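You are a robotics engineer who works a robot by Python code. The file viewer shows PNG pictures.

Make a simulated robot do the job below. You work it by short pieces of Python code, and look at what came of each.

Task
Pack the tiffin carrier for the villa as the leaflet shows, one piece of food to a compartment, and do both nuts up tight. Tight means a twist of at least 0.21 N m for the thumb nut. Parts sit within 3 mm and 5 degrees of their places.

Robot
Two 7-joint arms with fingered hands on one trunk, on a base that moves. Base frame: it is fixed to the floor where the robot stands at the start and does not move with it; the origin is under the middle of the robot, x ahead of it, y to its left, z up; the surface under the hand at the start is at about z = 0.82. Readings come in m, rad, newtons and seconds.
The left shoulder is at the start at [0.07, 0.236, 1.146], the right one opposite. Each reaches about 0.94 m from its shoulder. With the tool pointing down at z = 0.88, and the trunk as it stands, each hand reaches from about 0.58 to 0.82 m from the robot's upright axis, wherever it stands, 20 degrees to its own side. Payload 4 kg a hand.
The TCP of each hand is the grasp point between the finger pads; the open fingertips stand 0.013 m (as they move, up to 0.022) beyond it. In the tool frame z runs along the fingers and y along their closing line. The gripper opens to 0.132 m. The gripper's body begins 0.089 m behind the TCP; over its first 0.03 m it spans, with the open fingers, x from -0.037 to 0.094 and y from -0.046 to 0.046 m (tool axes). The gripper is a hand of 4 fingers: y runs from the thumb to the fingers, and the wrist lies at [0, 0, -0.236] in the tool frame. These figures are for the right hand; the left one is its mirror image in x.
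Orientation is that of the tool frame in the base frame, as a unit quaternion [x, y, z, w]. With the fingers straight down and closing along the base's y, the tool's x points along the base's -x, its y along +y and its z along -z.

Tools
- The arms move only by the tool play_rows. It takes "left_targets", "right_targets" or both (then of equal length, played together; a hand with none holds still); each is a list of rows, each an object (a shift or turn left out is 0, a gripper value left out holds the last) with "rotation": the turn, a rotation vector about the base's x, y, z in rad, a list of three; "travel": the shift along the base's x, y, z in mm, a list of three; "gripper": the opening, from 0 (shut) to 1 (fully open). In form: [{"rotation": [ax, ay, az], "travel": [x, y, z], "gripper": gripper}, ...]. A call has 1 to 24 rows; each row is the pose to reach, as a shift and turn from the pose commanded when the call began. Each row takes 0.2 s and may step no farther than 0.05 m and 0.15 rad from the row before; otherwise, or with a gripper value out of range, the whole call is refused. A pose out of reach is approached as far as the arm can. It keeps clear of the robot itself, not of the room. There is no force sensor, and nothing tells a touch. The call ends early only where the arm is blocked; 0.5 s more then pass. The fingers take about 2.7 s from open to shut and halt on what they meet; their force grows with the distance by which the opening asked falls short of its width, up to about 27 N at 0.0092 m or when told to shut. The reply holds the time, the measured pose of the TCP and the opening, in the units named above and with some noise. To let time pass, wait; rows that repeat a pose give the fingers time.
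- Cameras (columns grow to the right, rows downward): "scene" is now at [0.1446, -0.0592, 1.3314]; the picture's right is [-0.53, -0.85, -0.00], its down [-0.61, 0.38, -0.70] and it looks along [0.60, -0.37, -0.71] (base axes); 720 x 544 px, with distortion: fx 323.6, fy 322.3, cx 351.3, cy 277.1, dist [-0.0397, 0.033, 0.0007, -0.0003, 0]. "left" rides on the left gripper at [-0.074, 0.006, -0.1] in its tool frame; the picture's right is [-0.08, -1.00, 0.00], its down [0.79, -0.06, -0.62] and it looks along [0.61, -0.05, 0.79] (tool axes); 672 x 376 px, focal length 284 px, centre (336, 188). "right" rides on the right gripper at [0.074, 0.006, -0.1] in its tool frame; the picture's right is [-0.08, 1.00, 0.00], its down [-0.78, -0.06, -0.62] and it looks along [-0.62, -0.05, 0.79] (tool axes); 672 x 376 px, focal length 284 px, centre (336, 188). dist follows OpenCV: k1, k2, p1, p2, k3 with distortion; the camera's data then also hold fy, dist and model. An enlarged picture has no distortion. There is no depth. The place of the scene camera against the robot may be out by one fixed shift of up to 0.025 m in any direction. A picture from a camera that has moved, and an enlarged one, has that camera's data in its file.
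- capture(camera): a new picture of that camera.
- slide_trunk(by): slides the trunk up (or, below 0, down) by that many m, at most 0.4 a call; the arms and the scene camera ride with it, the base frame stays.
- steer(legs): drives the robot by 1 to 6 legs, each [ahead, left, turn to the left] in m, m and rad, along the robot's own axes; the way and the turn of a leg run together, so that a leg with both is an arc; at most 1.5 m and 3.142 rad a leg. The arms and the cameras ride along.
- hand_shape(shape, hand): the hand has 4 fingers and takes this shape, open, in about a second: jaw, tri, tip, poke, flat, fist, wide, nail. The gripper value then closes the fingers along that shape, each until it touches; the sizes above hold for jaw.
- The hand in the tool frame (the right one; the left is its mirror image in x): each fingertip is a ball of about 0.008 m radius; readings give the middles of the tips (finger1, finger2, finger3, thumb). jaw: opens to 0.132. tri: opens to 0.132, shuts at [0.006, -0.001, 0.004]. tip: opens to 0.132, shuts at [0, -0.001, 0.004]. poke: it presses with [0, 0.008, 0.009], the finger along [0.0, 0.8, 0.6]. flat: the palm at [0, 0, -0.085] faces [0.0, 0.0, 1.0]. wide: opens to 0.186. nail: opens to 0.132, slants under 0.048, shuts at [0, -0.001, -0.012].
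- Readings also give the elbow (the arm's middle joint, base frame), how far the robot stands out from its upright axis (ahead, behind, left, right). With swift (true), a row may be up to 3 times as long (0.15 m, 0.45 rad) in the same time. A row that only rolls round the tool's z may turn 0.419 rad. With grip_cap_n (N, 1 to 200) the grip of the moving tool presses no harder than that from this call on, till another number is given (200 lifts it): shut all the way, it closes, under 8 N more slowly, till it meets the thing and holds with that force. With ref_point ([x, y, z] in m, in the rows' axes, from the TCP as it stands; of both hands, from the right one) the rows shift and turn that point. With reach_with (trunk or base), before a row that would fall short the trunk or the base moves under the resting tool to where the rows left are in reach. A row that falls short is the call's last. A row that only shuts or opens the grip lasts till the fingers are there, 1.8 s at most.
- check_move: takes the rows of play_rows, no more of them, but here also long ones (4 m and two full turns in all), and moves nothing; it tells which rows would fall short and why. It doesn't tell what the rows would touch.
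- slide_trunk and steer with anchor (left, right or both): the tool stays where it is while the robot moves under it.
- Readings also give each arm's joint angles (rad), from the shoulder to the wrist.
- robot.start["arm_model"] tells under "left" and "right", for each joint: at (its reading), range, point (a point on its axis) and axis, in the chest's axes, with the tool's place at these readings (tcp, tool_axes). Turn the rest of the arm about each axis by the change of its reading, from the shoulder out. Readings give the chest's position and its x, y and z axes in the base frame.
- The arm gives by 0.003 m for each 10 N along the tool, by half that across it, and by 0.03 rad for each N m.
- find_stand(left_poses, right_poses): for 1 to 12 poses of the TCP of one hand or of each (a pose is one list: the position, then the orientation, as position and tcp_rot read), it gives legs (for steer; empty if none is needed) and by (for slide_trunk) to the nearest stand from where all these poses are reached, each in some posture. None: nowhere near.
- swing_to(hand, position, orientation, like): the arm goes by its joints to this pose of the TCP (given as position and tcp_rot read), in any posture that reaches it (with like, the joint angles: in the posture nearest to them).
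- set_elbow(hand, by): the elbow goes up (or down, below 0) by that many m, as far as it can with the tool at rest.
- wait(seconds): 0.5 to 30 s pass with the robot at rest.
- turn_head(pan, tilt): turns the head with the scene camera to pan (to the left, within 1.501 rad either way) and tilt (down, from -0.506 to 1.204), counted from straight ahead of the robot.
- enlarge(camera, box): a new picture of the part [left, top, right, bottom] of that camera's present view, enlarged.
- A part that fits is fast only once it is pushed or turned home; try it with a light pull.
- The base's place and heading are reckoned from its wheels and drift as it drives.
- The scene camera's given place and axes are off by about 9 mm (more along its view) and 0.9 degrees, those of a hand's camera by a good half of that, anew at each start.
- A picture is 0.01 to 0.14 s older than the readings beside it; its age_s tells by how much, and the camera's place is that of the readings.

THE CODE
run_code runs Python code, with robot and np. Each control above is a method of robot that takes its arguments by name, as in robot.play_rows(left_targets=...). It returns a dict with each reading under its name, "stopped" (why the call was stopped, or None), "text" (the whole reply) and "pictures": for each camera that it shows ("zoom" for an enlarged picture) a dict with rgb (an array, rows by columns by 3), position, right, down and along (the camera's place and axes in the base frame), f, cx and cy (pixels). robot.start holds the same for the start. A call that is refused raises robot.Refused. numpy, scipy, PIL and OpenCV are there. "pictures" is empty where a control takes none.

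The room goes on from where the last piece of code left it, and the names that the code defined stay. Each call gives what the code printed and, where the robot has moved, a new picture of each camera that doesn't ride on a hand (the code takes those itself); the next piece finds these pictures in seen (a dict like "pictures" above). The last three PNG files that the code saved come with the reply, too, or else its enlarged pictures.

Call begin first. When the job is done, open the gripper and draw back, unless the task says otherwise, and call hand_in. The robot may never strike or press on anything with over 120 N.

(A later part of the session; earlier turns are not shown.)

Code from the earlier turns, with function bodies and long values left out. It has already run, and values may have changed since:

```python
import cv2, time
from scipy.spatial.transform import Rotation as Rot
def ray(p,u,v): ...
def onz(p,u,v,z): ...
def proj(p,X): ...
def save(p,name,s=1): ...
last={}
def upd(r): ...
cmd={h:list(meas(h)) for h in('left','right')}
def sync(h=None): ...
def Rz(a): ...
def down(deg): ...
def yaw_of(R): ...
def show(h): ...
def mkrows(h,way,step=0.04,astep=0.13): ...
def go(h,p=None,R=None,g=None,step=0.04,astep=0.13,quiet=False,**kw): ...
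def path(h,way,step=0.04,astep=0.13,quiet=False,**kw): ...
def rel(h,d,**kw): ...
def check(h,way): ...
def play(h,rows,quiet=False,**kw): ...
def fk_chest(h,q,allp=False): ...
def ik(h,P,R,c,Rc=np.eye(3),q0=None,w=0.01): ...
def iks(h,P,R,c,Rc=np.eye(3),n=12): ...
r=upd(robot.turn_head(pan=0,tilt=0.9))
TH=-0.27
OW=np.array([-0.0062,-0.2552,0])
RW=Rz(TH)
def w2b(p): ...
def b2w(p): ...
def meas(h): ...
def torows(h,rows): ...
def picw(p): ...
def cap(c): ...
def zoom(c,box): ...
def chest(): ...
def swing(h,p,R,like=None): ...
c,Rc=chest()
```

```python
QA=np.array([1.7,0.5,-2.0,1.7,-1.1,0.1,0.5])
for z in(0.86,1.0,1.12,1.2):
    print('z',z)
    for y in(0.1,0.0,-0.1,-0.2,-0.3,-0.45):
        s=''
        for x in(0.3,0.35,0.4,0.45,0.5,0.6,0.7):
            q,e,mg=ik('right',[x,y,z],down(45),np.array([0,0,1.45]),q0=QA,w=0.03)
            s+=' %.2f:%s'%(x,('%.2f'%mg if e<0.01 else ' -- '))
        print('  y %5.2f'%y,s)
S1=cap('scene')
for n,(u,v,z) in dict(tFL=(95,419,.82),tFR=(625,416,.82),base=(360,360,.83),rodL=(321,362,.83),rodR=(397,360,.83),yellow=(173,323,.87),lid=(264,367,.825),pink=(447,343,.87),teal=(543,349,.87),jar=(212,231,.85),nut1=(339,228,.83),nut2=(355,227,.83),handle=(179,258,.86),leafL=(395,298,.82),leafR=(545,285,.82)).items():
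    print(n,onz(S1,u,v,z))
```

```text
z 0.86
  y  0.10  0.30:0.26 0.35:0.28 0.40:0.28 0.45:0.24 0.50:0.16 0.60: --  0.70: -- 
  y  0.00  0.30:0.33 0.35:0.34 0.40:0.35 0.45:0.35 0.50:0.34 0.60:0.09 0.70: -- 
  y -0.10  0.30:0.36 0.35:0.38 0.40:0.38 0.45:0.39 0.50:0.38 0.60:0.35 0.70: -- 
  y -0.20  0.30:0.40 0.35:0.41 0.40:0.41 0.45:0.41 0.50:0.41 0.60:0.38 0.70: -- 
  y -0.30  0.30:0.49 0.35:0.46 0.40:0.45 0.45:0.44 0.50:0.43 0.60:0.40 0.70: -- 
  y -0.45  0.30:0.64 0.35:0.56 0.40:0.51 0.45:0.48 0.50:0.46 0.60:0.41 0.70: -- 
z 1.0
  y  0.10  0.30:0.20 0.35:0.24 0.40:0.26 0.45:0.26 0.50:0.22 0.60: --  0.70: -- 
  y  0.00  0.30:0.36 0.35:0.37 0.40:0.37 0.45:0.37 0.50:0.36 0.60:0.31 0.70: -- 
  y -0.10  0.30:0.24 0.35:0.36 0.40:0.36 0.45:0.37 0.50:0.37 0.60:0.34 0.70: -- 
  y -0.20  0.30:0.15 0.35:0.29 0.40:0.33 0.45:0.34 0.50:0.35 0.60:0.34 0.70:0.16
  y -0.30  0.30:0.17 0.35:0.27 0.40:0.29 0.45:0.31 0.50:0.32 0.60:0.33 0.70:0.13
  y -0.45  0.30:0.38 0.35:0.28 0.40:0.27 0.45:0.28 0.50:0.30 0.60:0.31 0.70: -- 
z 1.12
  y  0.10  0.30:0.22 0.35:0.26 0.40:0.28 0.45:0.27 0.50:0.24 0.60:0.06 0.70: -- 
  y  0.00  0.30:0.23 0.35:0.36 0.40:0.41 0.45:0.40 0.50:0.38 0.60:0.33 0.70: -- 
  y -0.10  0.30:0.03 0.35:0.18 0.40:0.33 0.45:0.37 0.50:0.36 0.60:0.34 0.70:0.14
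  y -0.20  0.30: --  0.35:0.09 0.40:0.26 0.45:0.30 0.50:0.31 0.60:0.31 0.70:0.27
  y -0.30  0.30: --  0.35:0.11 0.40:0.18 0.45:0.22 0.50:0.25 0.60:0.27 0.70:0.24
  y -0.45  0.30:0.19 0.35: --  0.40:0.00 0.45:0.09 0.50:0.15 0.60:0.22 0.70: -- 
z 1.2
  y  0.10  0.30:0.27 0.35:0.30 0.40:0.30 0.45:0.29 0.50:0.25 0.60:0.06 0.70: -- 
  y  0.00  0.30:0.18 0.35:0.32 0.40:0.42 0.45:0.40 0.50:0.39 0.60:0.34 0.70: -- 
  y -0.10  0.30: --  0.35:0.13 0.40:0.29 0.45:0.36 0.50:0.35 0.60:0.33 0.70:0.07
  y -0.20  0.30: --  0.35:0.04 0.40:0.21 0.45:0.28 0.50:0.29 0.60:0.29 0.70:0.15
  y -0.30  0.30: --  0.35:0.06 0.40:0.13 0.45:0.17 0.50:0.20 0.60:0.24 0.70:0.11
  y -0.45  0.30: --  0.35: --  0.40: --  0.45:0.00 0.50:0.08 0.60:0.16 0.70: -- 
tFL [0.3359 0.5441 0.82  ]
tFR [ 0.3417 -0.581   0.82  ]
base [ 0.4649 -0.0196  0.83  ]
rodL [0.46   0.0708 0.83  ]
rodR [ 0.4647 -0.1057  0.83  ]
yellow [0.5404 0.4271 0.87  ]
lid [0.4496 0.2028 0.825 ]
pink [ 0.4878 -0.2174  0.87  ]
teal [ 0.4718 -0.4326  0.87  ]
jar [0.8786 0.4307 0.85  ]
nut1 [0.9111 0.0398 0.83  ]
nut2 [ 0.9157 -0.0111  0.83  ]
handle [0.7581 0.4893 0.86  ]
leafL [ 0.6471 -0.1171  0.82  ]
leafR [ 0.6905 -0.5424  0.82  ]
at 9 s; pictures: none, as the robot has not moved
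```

```python
r=upd(robot.slide_trunk(by=0.07)); sync()
print(check('left',[([0.48,0.0,1.25],down(60)),([0.5,0.3,1.18],down(150)),([0.45,0.45,1.1],down(150))]))
path('left',[([0.48,0.0,1.25],down(60)),([0.5,0.3,1.18],down(150)),([0.45,0.45,1.1],down(150))])
print(last['left_joint angles'])
c,Rc=chest()
q,e,mg=ik('right',[0.44,-0.15,1.2],down(0),c,Rc,q0=QA,w=0.03); print(q,e,mg)
swing('right',[0.44,-0.15,1.2],down(0),like=q)
save(cap('right'),'a.png',1.5)
```

```text
every row is in reach
left fingertips at the last pose, as now bent (base frame): [[0.478, 0.026, 1.097], [0.494, 0.009, 1.097], [0.51, -0.007, 1.097], [0.601, 0.115, 1.098]]
left pos [0.4486 0.4533 1.1038] err mm [-1.4  3.3  3.8] rot err deg [0.13 0.1  0.19] yaw 150.2 w 0.1319 t 18.1
[2.15, 1.237, -2.347, 1.869, -1.307, 0.106, 0.052]
[ 2.2084  0.5798 -2.1045  2.1424 -1.1544  0.3574  1.4961] 0.00023973167068396713 0.3116755231748265
right pos [ 0.4402 -0.1513  1.1995] err mm [ 0.2 -1.3 -0.5] rot err deg [0.   0.   0.07] yaw 0.1 w 0.1319 t 23.9
[2.169, 0.602, -2.042, 2.15, -1.211, 0.344, 1.496]
at 24 s; pictures: scene, a.png
```

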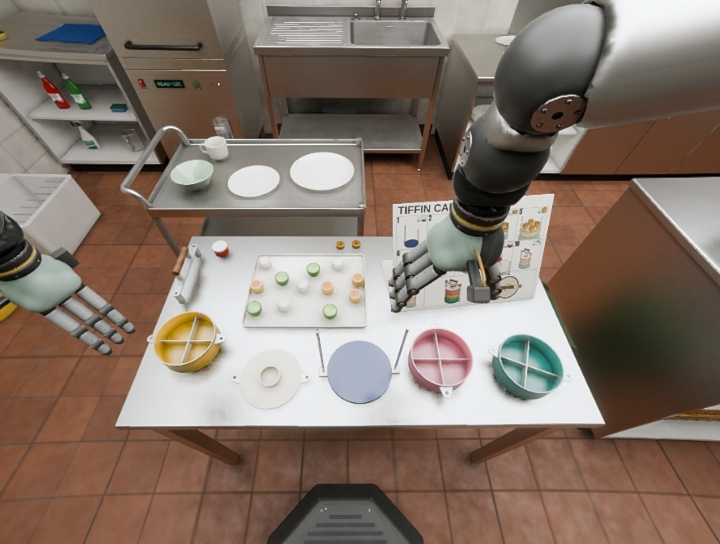

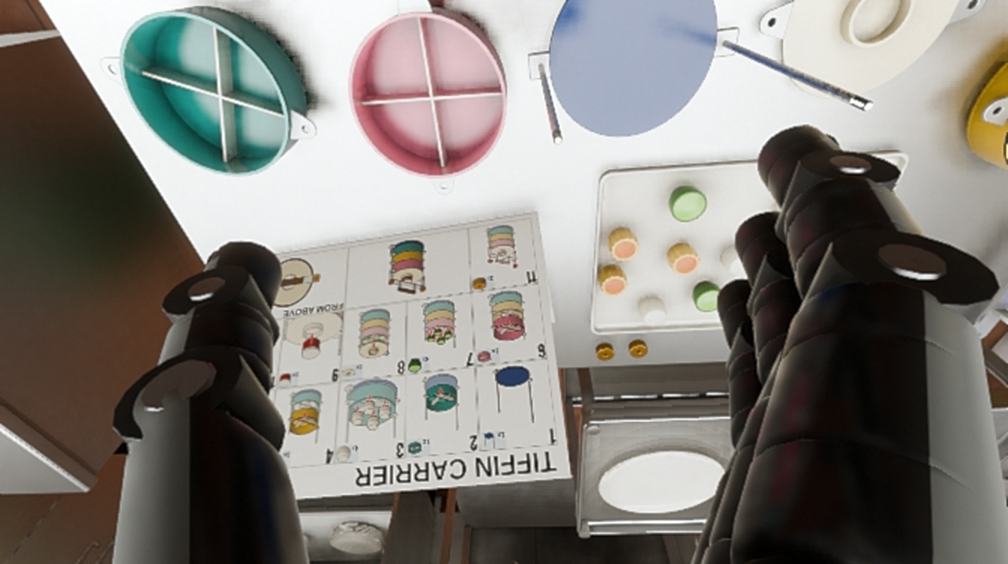

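```python
for i in range(5):
    r=upd(robot.wait(seconds=0.5)); p=cap('right'); s=cap('scene')
    print(last['right_position'],last['right_tcp_rot'],last['robot x, y, heading'],last['chest position'],p['position'],p['along'],s['position'],s['along'])
print(r['text'])
r=robot.capture(camera='right'); print(r['pictures']['right']['position'].tolist(), r['pictures']['right']['right'].tolist())
z=robot.enlarge(camera='right',box=[340,0,500,100]); print(z['text'],{k:v for k,v in z['pictures']['zoom'].items() if k!='rgb'},z['pictures']['zoom']['rgb'].shape)
save(z['pictures']['zoom'],'a.png',1.5)
```

```text
[0.3778, -0.5181, 1.1996] [0.134, 0.991, -0.001, 0.0] [-0.0062, -0.2551, -0.271] [-0.0017, -0.2519, 1.4352] [ 0.3653 -0.1436  1.3007] [ 0.6136 -0.0467 -0.7882] [0.1531 0.0043 1.6099] [ 0.6186 -0.0006 -0.7857]
[0.3778, -0.5182, 1.1996] [0.134, 0.991, 0.0, 0.0] [-0.0062, -0.2551, -0.271] [-0.0018, -0.2519, 1.4352] [ 0.3653 -0.1436  1.3007] [ 0.6136 -0.0466 -0.7883] [0.1531 0.0042 1.6099] [ 0.6186 -0.0006 -0.7857]
[0.3777, -0.5182, 1.1996] [0.134, 0.991, 0.0, 0.0] [-0.0062, -0.2551, -0.271] [-0.0018, -0.252, 1.4352] [ 0.3654 -0.1437  1.3007] [ 0.6135 -0.0465 -0.7883] [0.1531 0.0041 1.6099] [ 0.6186 -0.0005 -0.7857]
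[0.3777, -0.5182, 1.1996] [0.134, 0.991, 0.0, 0.0] [-0.0062, -0.2551, -0.271] [-0.0018, -0.252, 1.4352] [ 0.3654 -0.1437  1.3007] [ 0.6136 -0.0466 -0.7883] [0.1532 0.0041 1.6099] [ 0.6186 -0.0005 -0.7857]
[0.3778, -0.5182, 1.1996] [0.134, 0.991, 0.0, 0.0] [-0.0062, -0.2551, -0.271] [-0.0018, -0.252, 1.4352] [ 0.3654 -0.1437  1.3007] [ 0.6136 -0.0466 -0.7883] [0.1531 0.0042 1.6099] [ 0.6186 -0.0005 -0.7857]
time: 26.4
left_position: [0.5468, 0.0622, 1.1033]
left_tcp_rot: [0.923, -0.385, -0.001, -0.001]
left_grip_width: 0.1319
left_shape: jaw
left_fingertips: [[-0.023, 0.0746, 0.0051], [0.0002, 0.0744, 0.005], [0.0221, 0.0741, 0.0052], [-0.0001, -0.0758, 0.0045]]
left_joint angles: [2.145, 1.243, -2.34, 1.874, -1.309, 0.099, 0.056]
left_elbow: [0.3314, 0.2329, 1.49]
right_position: [0.3778, -0.5182, 1.1996]
right_tcp_rot: [0.134, 0.991, 0.0, 0.0]
right_grip_width: 0.1319
right_shape: jaw
right_fingertips: [[0.0222, 0.0737, 0.0057], [0.0003, 0.0737, 0.0047], [-0.0221, 0.0742, 0.005], [0.0004, -0.0757, 0.0044]]
right_joint angles: [2.169, 0.6, -2.042, 2.15, -1.211, 0.344, 1.496]
right_elbow: [0.2029, -0.7334, 1.594]
trunk travel left (down, up): [-0.914, 0.026]
robot x, y, heading: [-0.0062, -0.2551, -0.271]
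stands out: [0.504, 0.288, 0.636, 0.485]
chest position: [-0.0018, -0.252, 1.4352]
chest axes: [[0.964, -0.2661, -0.0031], [0.266, 0.964, -0.001], [0.0033, 0.0002, 1.0]]
head pan, tilt: [0.0, 0.901]
[0.3076, -0.4911, 1.3007] [0.339, 0.9408, 0.0]
3.76 times; it has an f, cx and cy of its own {'position': array([ 0.3076, -0.4911,  1.3007]), 'right': array([0.339 , 0.9408, 0.    ]), 'down': array([ 0.7415, -0.2673,  0.6154]), 'along': array([ 0.5789, -0.2086, -0.7883]), 'f': 1066.1, 'cx': 20.2, 'cy': 706.9, 'age_s': 0.049} (376, 672, 3)
at 26 s; pictures: scene, a.png
```

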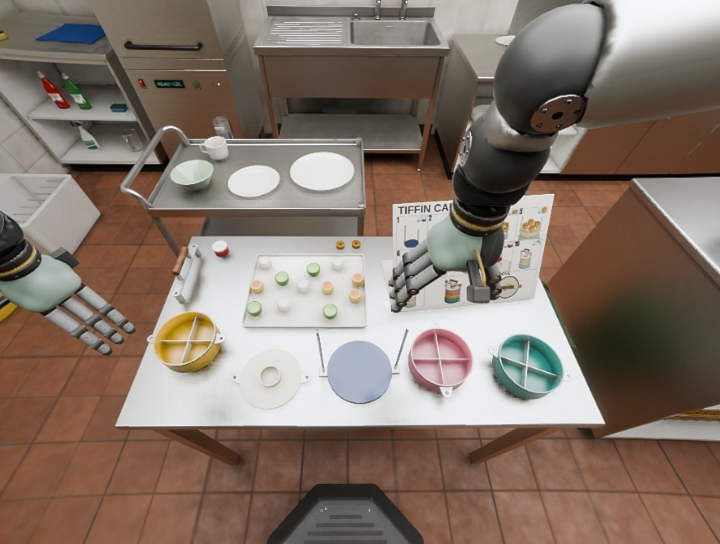

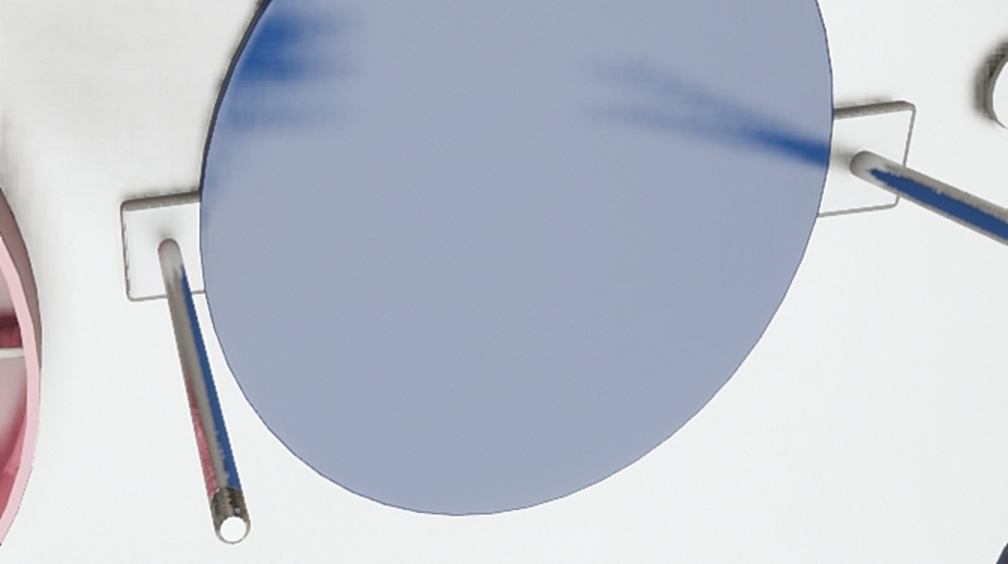

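```python
def tri(obs):
    A=np.zeros((3,3)); b=np.zeros(3); rs=[]
    for p,u,v in obs:
        o,d=ray(p,u,v); M=np.eye(3)-np.outer(d,d); A+=M; b+=M@o; rs.append((o,M))
    X=np.linalg.solve(A,b); return X,np.array([np.linalg.norm(M@(X-o)) for o,M in rs])*1000
P=cap('right'); S=cap('scene')
print('rodR top',tri([(P,558/1.5,138/1.5),(S,406.5,330)]))
print('rodL top',tri([(P,868/1.5,105/1.5),(S,318,330)]))
print('leaf TL',tri([(P,570/1.5,477/1.5),(S,392,204)]),tri([(P,570/1.5,477/1.5),(S1,394,178)]))
print('leaf BL',tri([(P,537/1.5,212/1.5),(S1,395,298)]))
# nominal mounts
MOUNT={}
for h in('left','right'):
    p=cap(h); t,R=meas(h); Rc=np.stack([p['right'],p['down'],p['along']],1)
    MOUNT[h]=(R.inv().apply(p['position']-t),R.inv().as_matrix()@Rc); print(h,MOUNT[h])
```

```text
rodR top (array([ 0.4706, -0.1122,  1.0231]), array([6.3941, 6.3941]))
rodL top (array([0.4595, 0.0676, 1.0409]), array([6.7654, 6.7654]))
leaf TL (array([ 0.8356, -0.1046,  1.0587]), array([0.7687, 0.7687])) (array([ 0.8509, -0.1058,  1.0545]), array([3.2485, 3.2485]))
leaf BL (array([ 0.6309, -0.1184,  0.8321]), array([7.5058, 7.5058]))
left (array([-0.0726,  0.0066, -0.0996]), array([[-0.0771,  0.786 ,  0.6133],
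       [-0.9971, -0.0611, -0.047 ],
       [ 0.0005, -0.6152,  0.7883]]))
right (array([ 0.0749,  0.0075, -0.1011]), array([[-0.077 , -0.7859, -0.6135],
       [ 0.997 , -0.0608, -0.0474],
       [ 0.    , -0.6154,  0.7883]]))
at 26 s; pictures: none, as the robot has not moved
```

```python
LC=np.array([0.755,-0.32,0.94])
def lookpose(h,tcp,target,roll=0,off=(0,-0.1)):
    # tool pose with TCP at tcp such that camera sees target at normalized image offset off; roll about view dir
    tm,Rm=MOUNT[h]; R=down(0 if h=='right' else 180)
    v=Rm@np.array([off[0],off[1],1.]); v/=np.linalg.norm(v)
    for i in range(6):
        C=np.array(tcp)+R.apply(tm); d=target-C; d/=np.linalg.norm(d)
        a=R.apply(v); ax=np.cross(a,d); R=Rot.from_rotvec(ax/ (np.linalg.norm(ax)+1e-12)*np.arctan2(np.linalg.norm(ax),a@d))*R
        if i==2: R=Rot.from_rotvec(d*np.radians(roll))*R
    return R
c,Rc=chest()
CP=[]
for tcp,roll in [([0.48,-0.2,1.17],0),([0.5,-0.1,1.15],25),([0.5,0.0,1.15],-10),([0.55,-0.1,1.2],-40),([0.62,-0.25,1.2],-25),([0.62,-0.3,1.2],30),([0.55,-0.42,1.12],0),([0.5,-0.48,1.05],-35),([0.5,-0.36,1.0],0),([0.5,-0.33,1.02],35),([0.5,-0.3,1.12],-45)]:
    R=lookpose('right',tcp,LC,roll); q,e,mg=ik('right',tcp,R,c,Rc,q0=QA,w=0.03)
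    print(tcp,roll,'z',R.apply([0,0,1]),'yaw %.0f'%yaw_of(R),'e %.3f mg %.2f'%(e,mg),np.round(q,2)); CP.append((np.array(tcp),R))
print(check('right',CP))
```

```text
[0.48, -0.2, 1.17] 0 z [ 0.2965 -0.2712 -0.9157] yaw -11 e 0.000 mg 0.26 [ 2.23  0.4  -2.27  2.23 -1.2  -0.03  1.81]
[0.5, -0.1, 1.15] 25 z [ 0.3355 -0.3104 -0.8894] yaw -36 e 0.001 mg 0.26 [ 2.15  0.05 -2.22  2.02 -1.2   0.04  2.44]
[0.5, 0.0, 1.15] -10 z [ 0.0896 -0.6855 -0.7225] yaw -23 e 0.364 mg 0.00 [ 2.02 -0.4  -2.24  1.4  -1.47  0.49  1.78]
[0.55, -0.1, 1.2] -40 z [ 0.0172 -0.7397 -0.6727] yaw 24 e 0.188 mg 0.00 [ 2.1  -0.4  -2.5   1.33 -1.47  0.65  0.94]
[0.62, -0.25, 1.2] -25 z [-0.0527 -0.3769 -0.9248] yaw 17 e 0.001 mg 0.05 [ 2.09  0.11 -2.51  1.26 -1.3   0.59  0.62]
[0.62, -0.3, 1.2] 30 z [ 0.0312  0.2201 -0.975 ] yaw -28 e 0.000 mg 0.28 [ 2.03  0.73 -2.17  1.36 -1.19  0.56  1.13]
[0.55, -0.42, 1.12] 0 z [ 0.2643  0.3409 -0.9022] yaw 16 e 0.000 mg 0.36 [ 1.56  1.33 -1.65  1.62 -1.11  0.25  0.11]
[0.5, -0.48, 1.05] -35 z [ 0.594   0.2529 -0.7636] yaw 39 e 0.000 mg 0.65 [ 0.29  1.69 -0.92  1.86 -0.25  0.09 -0.55]
[0.5, -0.36, 1.0] 0 z [ 0.7098  0.1761 -0.6821] yaw 10 e 0.000 mg 0.45 [ 0.16  1.46 -0.94  2.06  0.01 -0.4  -0.13]
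[0.5, -0.33, 1.02] 35 z [ 0.6936  0.3408 -0.6346] yaw -8 e 0.000 mg 0.45 [ 0.17  1.49 -0.94  2.06  0.01 -0.21  0.45]
[0.5, -0.3, 1.12] -45 z [ 0.4703 -0.4014 -0.786 ] yaw 31 e 0.001 mg 0.10 [ 2.08  0.48 -2.46  2.26 -1.28 -0.5   1.09]
right hand would fall short: row 3, 4 (row 3: the arm would meet the robot's body; short by 0.037 m and 0.262 rad; another posture of the arm reaches the last pose; with reach_with the robot looks for a place from which the rows are in reach)
right fingertips at the last pose, as now bent (base frame): [[0.361, -0.631, 1.068], [0.382, -0.623, 1.072], [0.403, -0.614, 1.076], [0.413, -0.738, 1.162]]
at 26 s; pictures: scene
```

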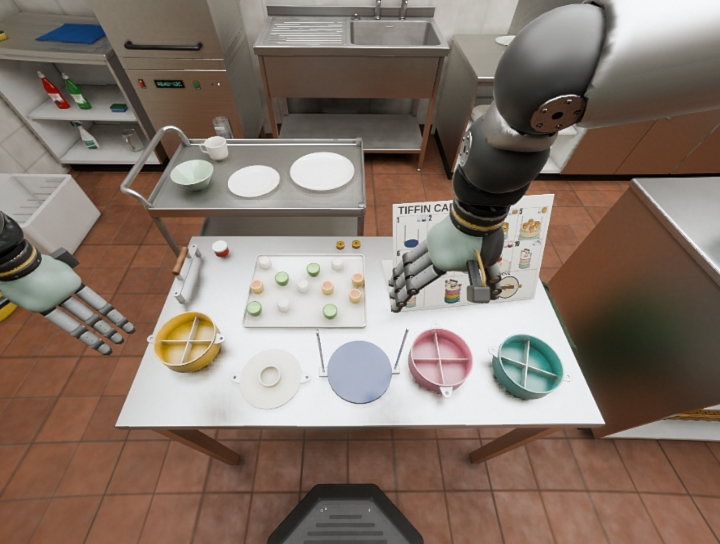

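```python
def mosaic(c,n=2):
    W,H=(720,544) if c=='scene' else (672,376)
    tiles=[]
    for j in range(n):
        for i in range(n):
            tiles.append(zoom(c,[i*W/n,j*H/n,(i+1)*W/n,(j+1)*H/n]))
    t0=tiles[0]; img=np.zeros((H*n,W*n,3),np.uint8)
    for t in tiles:
        ox=t0['cx']-t['cx']; oy=t0['cy']-t['cy']; h,w=t['rgb'].shape[:2]
        assert abs(ox-round(ox))<0.11 and abs(oy-round(oy))<0.11 and abs(t['f']-t0['f'])<0.2,(ox,oy)
        ox=int(round(ox)); oy=int(round(oy)); img[oy:oy+h,ox:ox+w]=t['rgb']
    p=dict(t0); p['rgb']=img; p['cam']=c
    return p
CP2=[CP[i] for i in(0,1,4,5)]+[(np.array([0.62,-0.5,1.17]),lookpose('right',[0.62,-0.5,1.17],LC,-10))]+CP[6:]
print(check('right',CP2))
CAL=[]
t0=time.time()
for p,R in CP2[:5]:
    go('right',p,R); upd(robot.wait(seconds=0.8))
    m=mosaic('right',2); m['tcp']=meas('right'); CAL.append(m)
    t,R=m['tcp']; print('  mount',R.inv().apply(m['position']-t), (R.inv().as_matrix()@np.stack([m['right'],m['down'],m['along']],1))[:,2])
print(time.time()-t0)
save(np.concatenate([np.concatenate([CAL[0]['rgb'],CAL[1]['rgb']],1),np.concatenate([CAL[3]['rgb'],CAL[4]['rgb']],1)],0),'a.png',0.5)
```

```text
right hand would fall short: row 5 (row 5: joint 3 at its end (1 is at the shoulder); short by 0.037 m and 0.175 rad; another posture of the arm reaches the last pose; with reach_with the robot looks for a place from which the rows are in reach)
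right fingertips at the last pose, as now bent (base frame): [[0.361, -0.631, 1.068], [0.382, -0.623, 1.072], [0.403, -0.614, 1.076], [0.413, -0.738, 1.162]]
right pos [ 0.4794 -0.2007  1.1702] err mm [-0.6 -0.7  0.2] rot err deg [ 0.17 -0.24  0.14] yaw -10.7 w 0.1319 t 27.8
  mount [ 0.0733  0.0069 -0.0987] [-0.6133 -0.0482  0.7884]
right pos [ 0.5005 -0.1031  1.1478] err mm [ 0.5 -3.1 -2.2] rot err deg [-0.22 -0.14 -0.15] yaw -36.5 w 0.1319 t 29.9
  mount [ 0.0753  0.006  -0.101 ] [-0.6142 -0.0484  0.7876]
right pos [ 0.6203 -0.2496  1.1998] err mm [ 0.3  0.4 -0.2] rot err deg [-0.34  0.16 -0.2 ] yaw 17.4 w 0.1319 t 33.1
  mount [ 0.0747  0.0083 -0.0998] [-0.6153 -0.0476  0.7868]
right pos [ 0.6206 -0.3004  1.2001] err mm [ 0.6 -0.4  0.1] rot err deg [ 0.14  0.   -0.14] yaw -28.1 w 0.1319 t 36.1
  mount [ 0.0745  0.0061 -0.1005] [-0.6155 -0.043   0.787 ]
STOPPED None ['right hand out of reach, approached as far as the arm can: row 7 (row 7: joint 3 at its end (1 is at the shoulder); short by 0.012 m and 0.052 rad)']
right pos [ 0.6198 -0.4643  1.1748] err mm [-0.2 35.7  4.8] rot err deg [-2.09  2.51 -9.48] yaw 19.2 w 0.1319 t 39.6
Traceback (most recent call last):
  File "code15", line 20, in <module>
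    go('right',p,R); upd(robot.wait(seconds=0.8))
    ~~^^^^^^^^^^^^^
  File "code4", line 48, in go
    return play(h,mkrows(h,[(p,R,g)],step,astep),quiet,**kw)
  File "code5", line 11, in play
    print('STOPPED',r['stopped'],bad); show(h); sync(h); raise RuntimeError('move fell short')
                                                         ^^^^^^^^^^^^^^^^^^^^^^^^^^^^^^^^^^^^^
RuntimeError: move fell short
at 40 s; pictures: scene, 075_zoom.png, 076_zoom.png, 077_zoom.png
```

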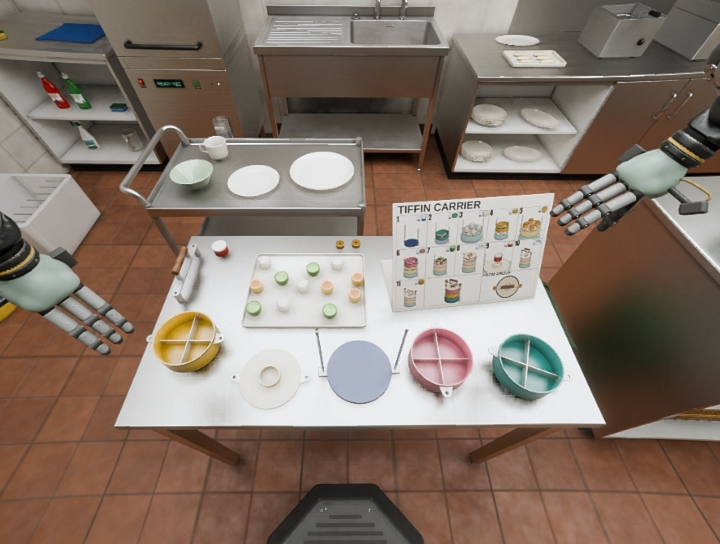

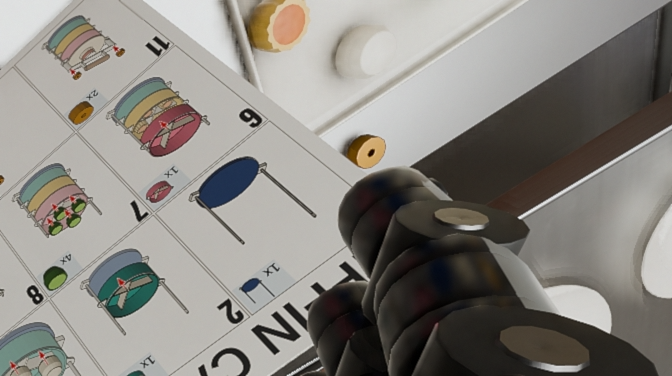

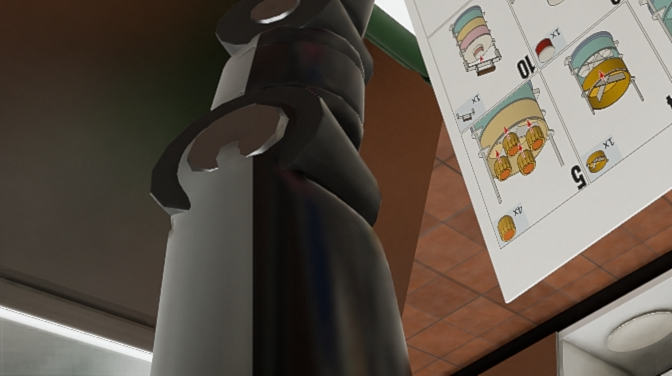

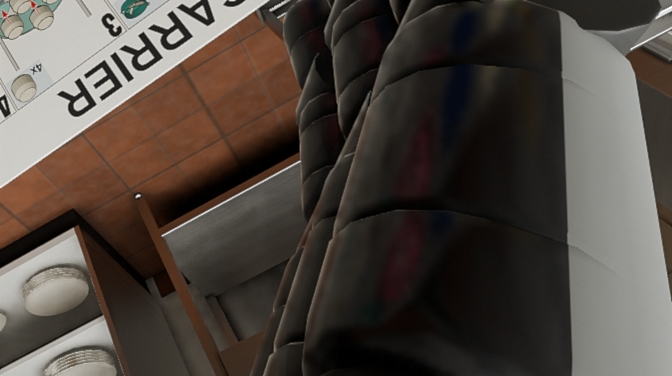

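```python
def calview(h):
    upd(robot.wait(seconds=0.8))
    m=mosaic(h,2); m['tcp']=meas(h); CAL.append(m)
    t,R=m['tcp']; print('  mount',R.inv().apply(m['position']-t), (R.inv().as_matrix()@np.stack([m['right'],m['down'],m['along']],1))[:,2])
calview('right')
SM=mosaic('scene',3); print(SM['f'],SM['cx'],SM['cy'],SM.get('fy'),SM.get('dist'))
t=check('right',CP[6:]); print(t)
if 'every row' in t:
  for p,R in CP[6:]:
    go('right',p,R); calview('right')
save(np.concatenate([np.concatenate([CAL[-4]['rgb'],CAL[-3]['rgb']],1),np.concatenate([CAL[-2]['rgb'],CAL[-1]['rgb']],1)],0),'a.png',0.5)
```

```text
mount [ 0.0738  0.0068 -0.0993] [-0.6137 -0.048   0.7882]
Traceback (most recent call last):
  File "code16", line 7, in <module>
    SM=mosaic('scene',3); print(SM['f'],SM['cx'],SM['cy'],SM.get('fy'),SM.get('dist'))
  File "code15", line 11, in mosaic
    assert abs(ox-round(ox))<0.11 and abs(oy-round(oy))<0.11 and abs(t['f']-t0['f'])<0.2,(ox,oy)
           ^^^^^^^^^^^^^^^^^^^^^^^^^^^^^^^^^^^^^^^^^^^^^^^^^^^^^^^^^^^^^^^^^^^^^^^^^^^^^
AssertionError: (710.0, -0.5)
at 40 s; pictures: scene, 091_zoom.png, 092_zoom.png, 093_zoom.png
```

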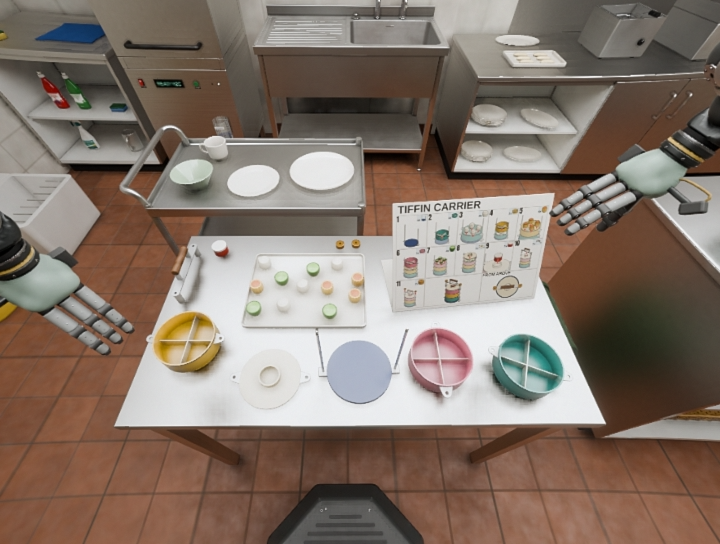

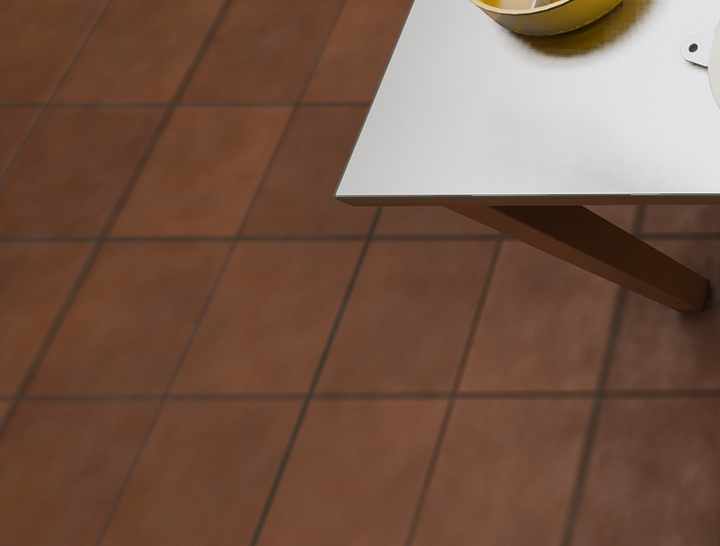

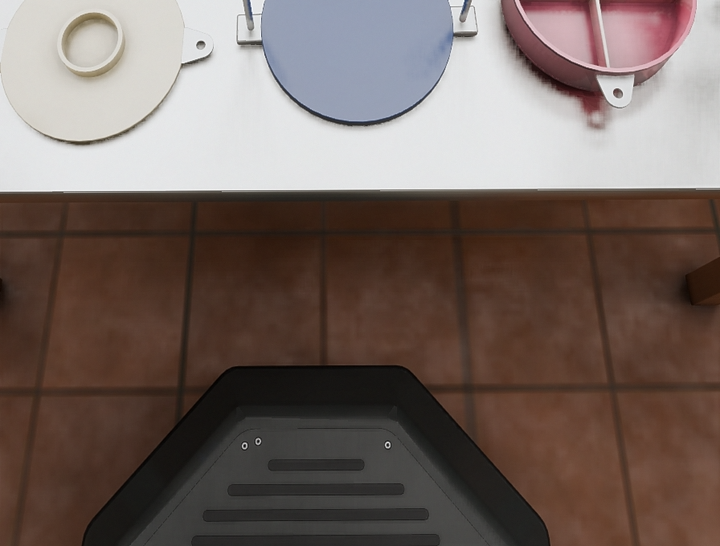

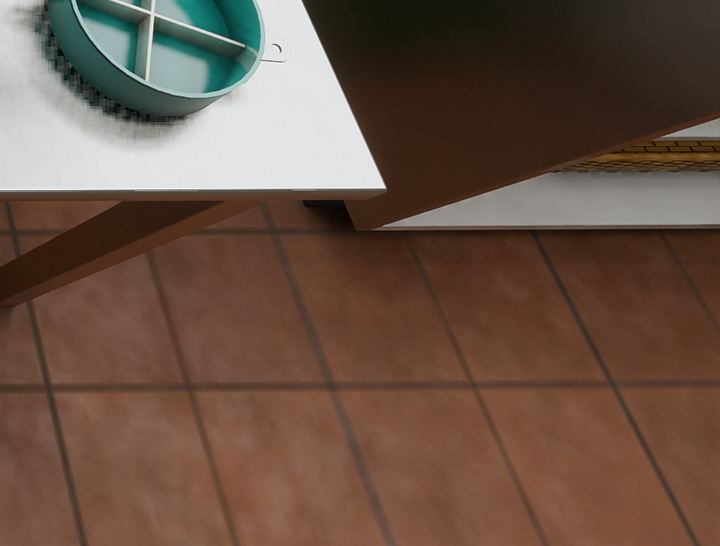

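```python
SL=zoom('scene',[385,185,560,315]); SL['cam']='scene'
t=check('right',CP[6:]); print(t)
if 'every row' in t:
  for p,R in CP[6:]:
    go('right',p,R); calview('right')
save(np.concatenate([np.concatenate([CAL[-4]['rgb'],CAL[-3]['rgb']],1),np.concatenate([CAL[-2]['rgb'],CAL[-1]['rgb']],1)],0),'a.png',0.5)
save(SL,'b.png')
print({k:v for k,v in SL.items() if k!='rgb'})
```

```text
every row is in reach
right fingertips at the last pose, as now bent (base frame): [[0.361, -0.631, 1.068], [0.382, -0.622, 1.072], [0.403, -0.614, 1.076], [0.414, -0.737, 1.162]]
right pos [ 0.5499 -0.4196  1.1193] err mm [-0.1  0.4 -0.7] rot err deg [-0.11 -0.4   0.03] yaw 15.6 w 0.1319 t 42.8
  mount [ 0.0736  0.006  -0.1002] [-0.6136 -0.0481  0.7881]
right pos [ 0.4982 -0.4786  1.0507] err mm [-1.8  1.4  0.7] rot err deg [ 0.15 -0.11  0.17] yaw 39.2 w 0.1319 t 45.4
  mount [ 0.0726  0.0055 -0.0986] [-0.614  -0.0467  0.7878]
right pos [ 0.5025 -0.36    1.    ] err mm [ 2.5 -0.   0. ] rot err deg [-0.31 -0.15  0.23] yaw 10.0 w 0.1319 t 48.3
  mount [ 0.0735  0.0064 -0.1019] [-0.6145 -0.0479  0.7874]
right pos [ 0.5014 -0.3296  1.022 ] err mm [1.4 0.4 2. ] rot err deg [-0.    0.06 -0.15] yaw -7.8 w 0.1319 t 50.6
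  mount [ 0.0753  0.0062 -0.0991] [-0.615  -0.0471  0.7871]
right pos [ 0.5012 -0.2973  1.1198] err mm [ 1.2  2.7 -0.2] rot err deg [-0.14 -0.22  0.32] yaw 30.8 w 0.1319 t 54.8
  mount [ 0.073   0.0059 -0.0992] [-0.6148 -0.046   0.7873]
{'position': array([0.1538, 0.0027, 1.6078]), 'right': array([ 0.0004, -1.    ,  0.0002]), 'down': array([-0.786 , -0.0004, -0.6182]), 'along': array([ 0.6182,  0.0001, -0.786 ]), 'f': 1311.3, 'cx': -136.9, 'cy': 385.3, 'age_s': 0.036, 'cam': 'scene'}
at 56 s; pictures: scene, a.png, b.png
```

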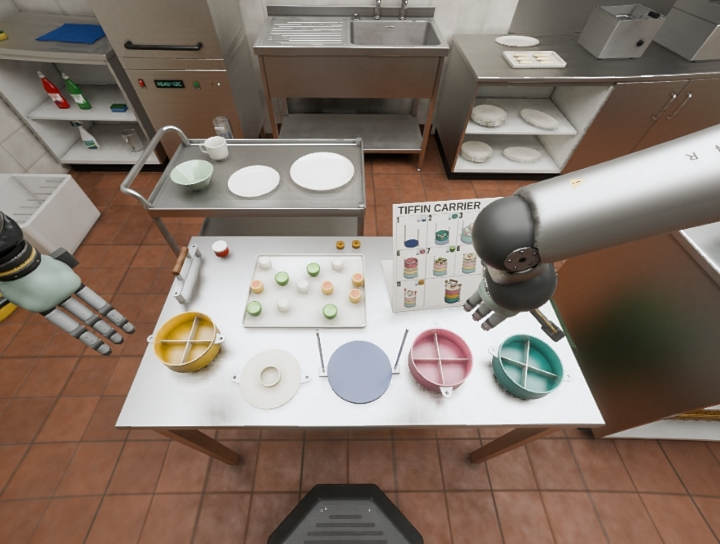

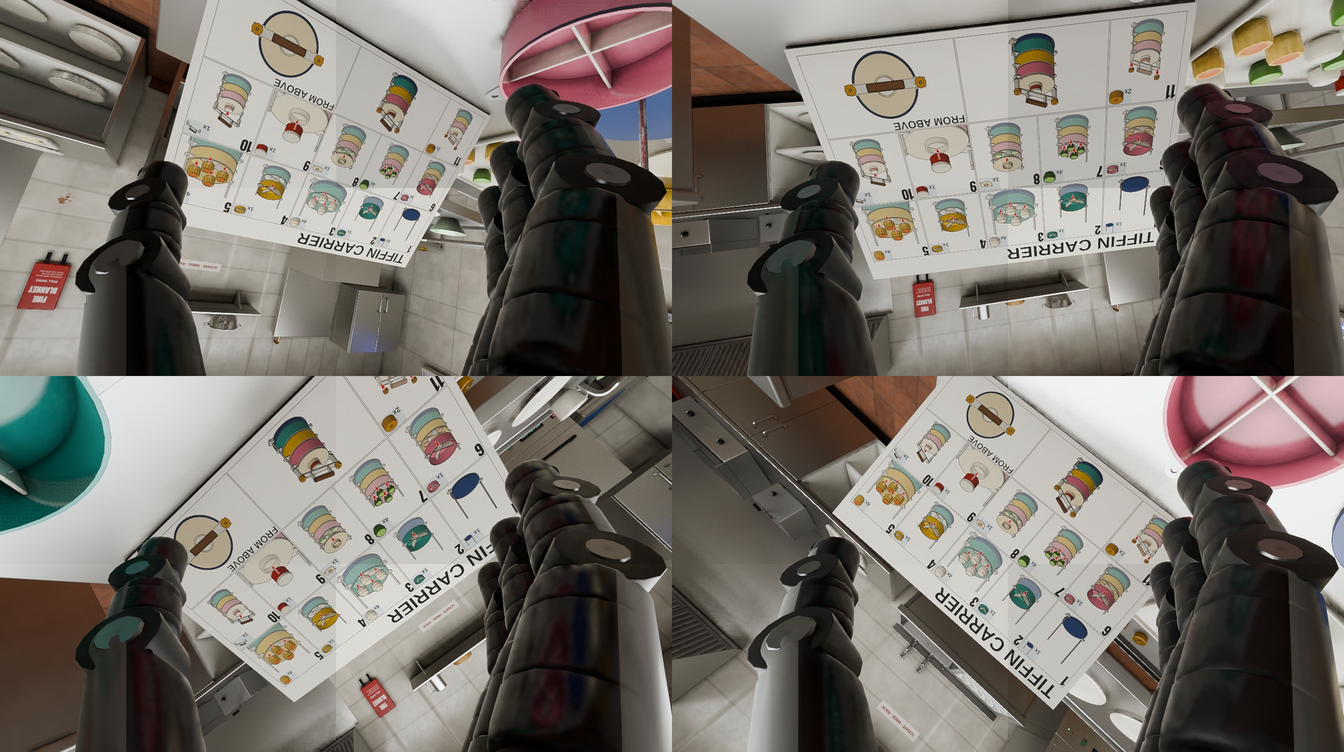

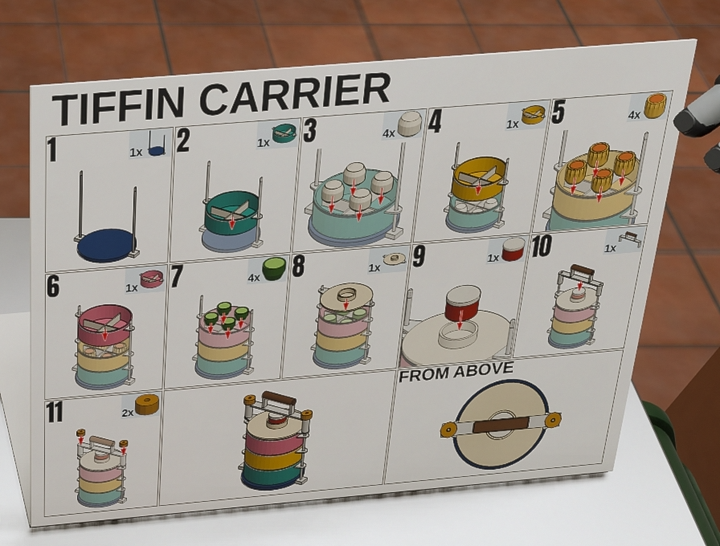

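```python
w=[([0.5,-0.35,1.12],down(30)),([0.4,-0.55,1.05],down(30))]
t=check('right',w); print(t)
if 'every row' in t: path('right',w)
print(last['right_joint angles'])
c,Rc=chest()
LP=[]
for tcp,roll in [([0.55,0.1,1.15],0),([0.5,0.0,1.15],30),([0.5,-0.08,1.16],55),([0.55,-0.05,1.2],10),([0.58,-0.05,1.2],-25),([0.48,-0.15,1.17],20),([0.5,-0.15,1.17],-15),([0.45,-0.05,1.15],-10),([0.6,0.05,1.12],-30)]:
    R=lookpose('left',tcp,LC,roll); q,e,mg=ik('left',tcp,R,c,Rc,q0=QA,w=0.03)
    print(tcp,roll,'z',R.apply([0,0,1]),'yaw %.0f'%yaw_of(R),'e %.3f mg %.2f'%(e,mg),np.round(q,2)); LP.append((np.array(tcp),R))
print(check('left',[([0.5,0.3,1.17],down(150))]+LP))
```

```text
every row is in reach
right fingertips at the last pose, as now bent (base frame): [[0.192, -0.825, 1.045], [0.214, -0.82, 1.045], [0.237, -0.814, 1.045], [0.252, -0.964, 1.046]]
right pos [ 0.397  -0.5486  1.0503] err mm [-3.   1.4  0.3] rot err deg [ 0.04 -0.11  0.06] yaw 30.1 w 0.1319 t 58.6
[2.077, 1.504, -2.32, 1.737, -1.321, -0.009, -0.305]
[0.55, 0.1, 1.15] 0 z [-0.0724 -0.7476 -0.6602] yaw 136 e 0.000 mg 0.59 [ 1.47  0.86 -1.61  1.63 -0.88  0.57  0.35]
[0.5, 0.0, 1.15] 30 z [ 0.259  -0.4688 -0.8445] yaw 130 e 0.000 mg 0.43 [ 1.63  0.64 -1.69  2.09 -0.95 -0.2   0.54]
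[0.5, -0.08, 1.16] 55 z [ 0.4628 -0.1903 -0.8658] yaw 122 e 0.000 mg 0.40 [ 1.97  0.06 -1.94  1.97 -1.07 -0.28  0.81]
[0.55, -0.05, 1.2] 10 z [ 0.0239 -0.5067 -0.8618] yaw 145 e 0.000 mg 0.54 [ 1.78  0.42 -1.75  1.67 -0.93  0.3   0.83]
[0.58, -0.05, 1.2] -25 z [-0.1036 -0.7464 -0.6574] yaw -179 e 0.000 mg 0.63 [ 1.56  0.5  -1.6   1.46 -0.84  0.53  1.12]
[0.48, -0.15, 1.17] 20 z [ 0.3106 -0.2608 -0.9141] yaw 148 e 0.000 mg 0.37 [ 1.94 -0.03 -1.85  1.79 -1.03 -0.08  1.3 ]
[0.5, -0.15, 1.17] -15 z [ 0.1876 -0.5494 -0.8143] yaw 171 e 0.000 mg 0.57 [ 1.63  0.27 -1.65  1.82 -0.9  -0.14  1.44]
[0.45, -0.05, 1.15] -10 z [ 0.2067 -0.6493 -0.7319] yaw 157 e 0.000 mg 0.33 [ 1.36  0.68 -1.49  2.18 -0.86 -0.28  1.06]
[0.6, 0.05, 1.12] -30 z [-0.1821 -0.8899 -0.4182] yaw 174 e 0.000 mg 0.68 [ 1.33  0.59 -1.61  1.15 -0.79  0.94  0.63]
every row is in reach
left fingertips at the last pose, as now bent (base frame): [[0.55, -0.387, 1.188], [0.571, -0.397, 1.187], [0.592, -0.407, 1.186], [0.595, -0.338, 1.051]]
at 59 s; pictures: scene
```

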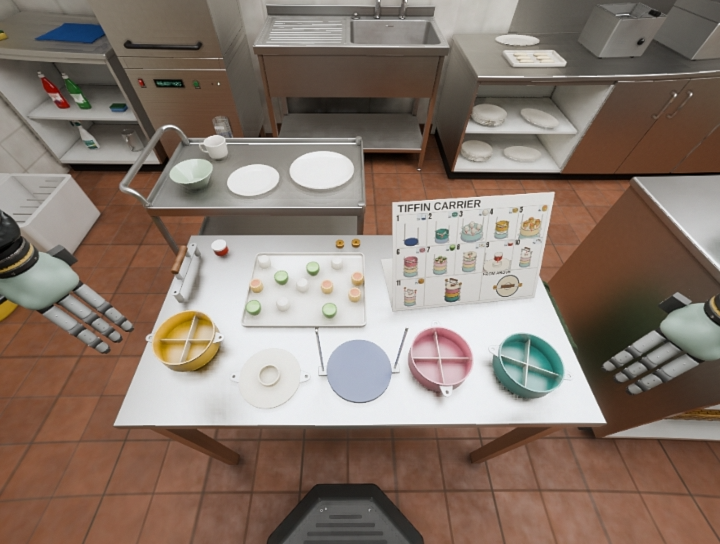

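```python
LP=[(p+[0,0,0.02],R) for p,R in LP[:8]]+[(np.array([0.56,-0.15,1.2]),lookpose('left',[0.56,-0.15,1.2],LC,50))]
t=check('left',[([0.5,0.3,1.17],down(150))]+LP); print(t)
assert 'every row' in t
go('left',[0.5,0.3,1.17],down(150))
for p,R in LP:
    go('left',p,R); calview('left')
path('left',[([0.5,0.1,1.2],down(150)),([0.5,0.3,1.17],down(150)),([0.42,0.5,1.08],down(150))])
save(np.concatenate([np.concatenate([CAL[-4]['rgb'],CAL[-3]['rgb']],1),np.concatenate([CAL[-2]['rgb'],CAL[-1]['rgb']],1)],0),'a.png',0.5)
SL2=zoom('scene',[385,185,560,315]); SL2['cam']='scene'
```

```text
every row is in reach
left fingertips at the last pose, as now bent (base frame): [[0.419, -0.55, 1.178], [0.425, -0.571, 1.183], [0.432, -0.593, 1.188], [0.564, -0.522, 1.212]]
left pos [0.4996 0.2998 1.1733] err mm [-0.4 -0.2  3.3] rot err deg [0.5  0.28 0.19] yaw 150.2 w 0.1319 t 60.1
left pos [0.5499 0.1027 1.1712] err mm [-0.1  2.7  1.2] rot err deg [0.36 0.43 0.2 ] yaw 137.0 w 0.132 t 62.6
  mount [-0.0733  0.0052 -0.099 ] [ 0.6153 -0.047   0.7868]
left pos [0.4978 0.0034 1.1699] err mm [-2.2  3.4 -0.1] rot err deg [0.42 0.   0.21] yaw 129.8 w 0.132 t 65.0
  mount [-0.0714  0.007  -0.099 ] [ 0.6142 -0.0494  0.7877]
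left pos [ 0.4976 -0.0774  1.182 ] err mm [-2.4  2.6  2. ] rot err deg [ 0.13 -0.2   0.3 ] yaw 122.1 w 0.132 t 67.1
  mount [-0.0723  0.0062 -0.0987] [ 0.6144 -0.045   0.7877]
left pos [ 0.5495 -0.0477  1.2225] err mm [-0.5  2.3  2.5] rot err deg [0.07 0.06 0.01] yaw 145.1 w 0.132 t 70.2
  mount [-0.0748  0.0058 -0.0979] [ 0.6156 -0.0481  0.7866]
left pos [ 0.5785 -0.0484  1.2217] err mm [-1.5  1.6  1.7] rot err deg [ 0.21 -0.    0.08] yaw -179.3 w 0.132 t 72.4
  mount [-0.0735  0.0038 -0.0988] [ 0.6139 -0.0453  0.7881]
left pos [ 0.4785 -0.1474  1.1922] err mm [-1.5  2.6  2.2] rot err deg [ 0.11 -0.   -0.09] yaw 148.2 w 0.132 t 75.3
  mount [-0.0734  0.0058 -0.0989] [ 0.6148 -0.0471  0.7873]
left pos [ 0.4994 -0.1483  1.1915] err mm [-0.6  1.7  1.5] rot err deg [ 0.03  0.47 -0.04] yaw 171.4 w 0.132 t 77.6
  mount [-0.073   0.006  -0.0971] [ 0.6127 -0.049   0.7889]
left pos [ 0.4477 -0.0495  1.1714] err mm [-2.3  0.5  1.4] rot err deg [-0.23  0.11  0.23] yaw 156.8 w 0.132 t 79.5
  mount [-0.0726  0.0053 -0.0987] [ 0.6157 -0.0476  0.7865]
left pos [ 0.5605 -0.1464  1.2019] err mm [0.5 3.6 1.9] rot err deg [0.09 0.25 0.13] yaw 124.9 w 0.132 t 82.4
  mount [-0.072   0.006  -0.0999] [ 0.6151 -0.0493  0.787 ]
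left pos [0.4186 0.5019 1.0812] err mm [-1.4  1.9  1.2] rot err deg [ 0.21 -0.14  0.19] yaw 150.2 w 0.132 t 88.2
at 88 s; pictures: scene, a.png
```

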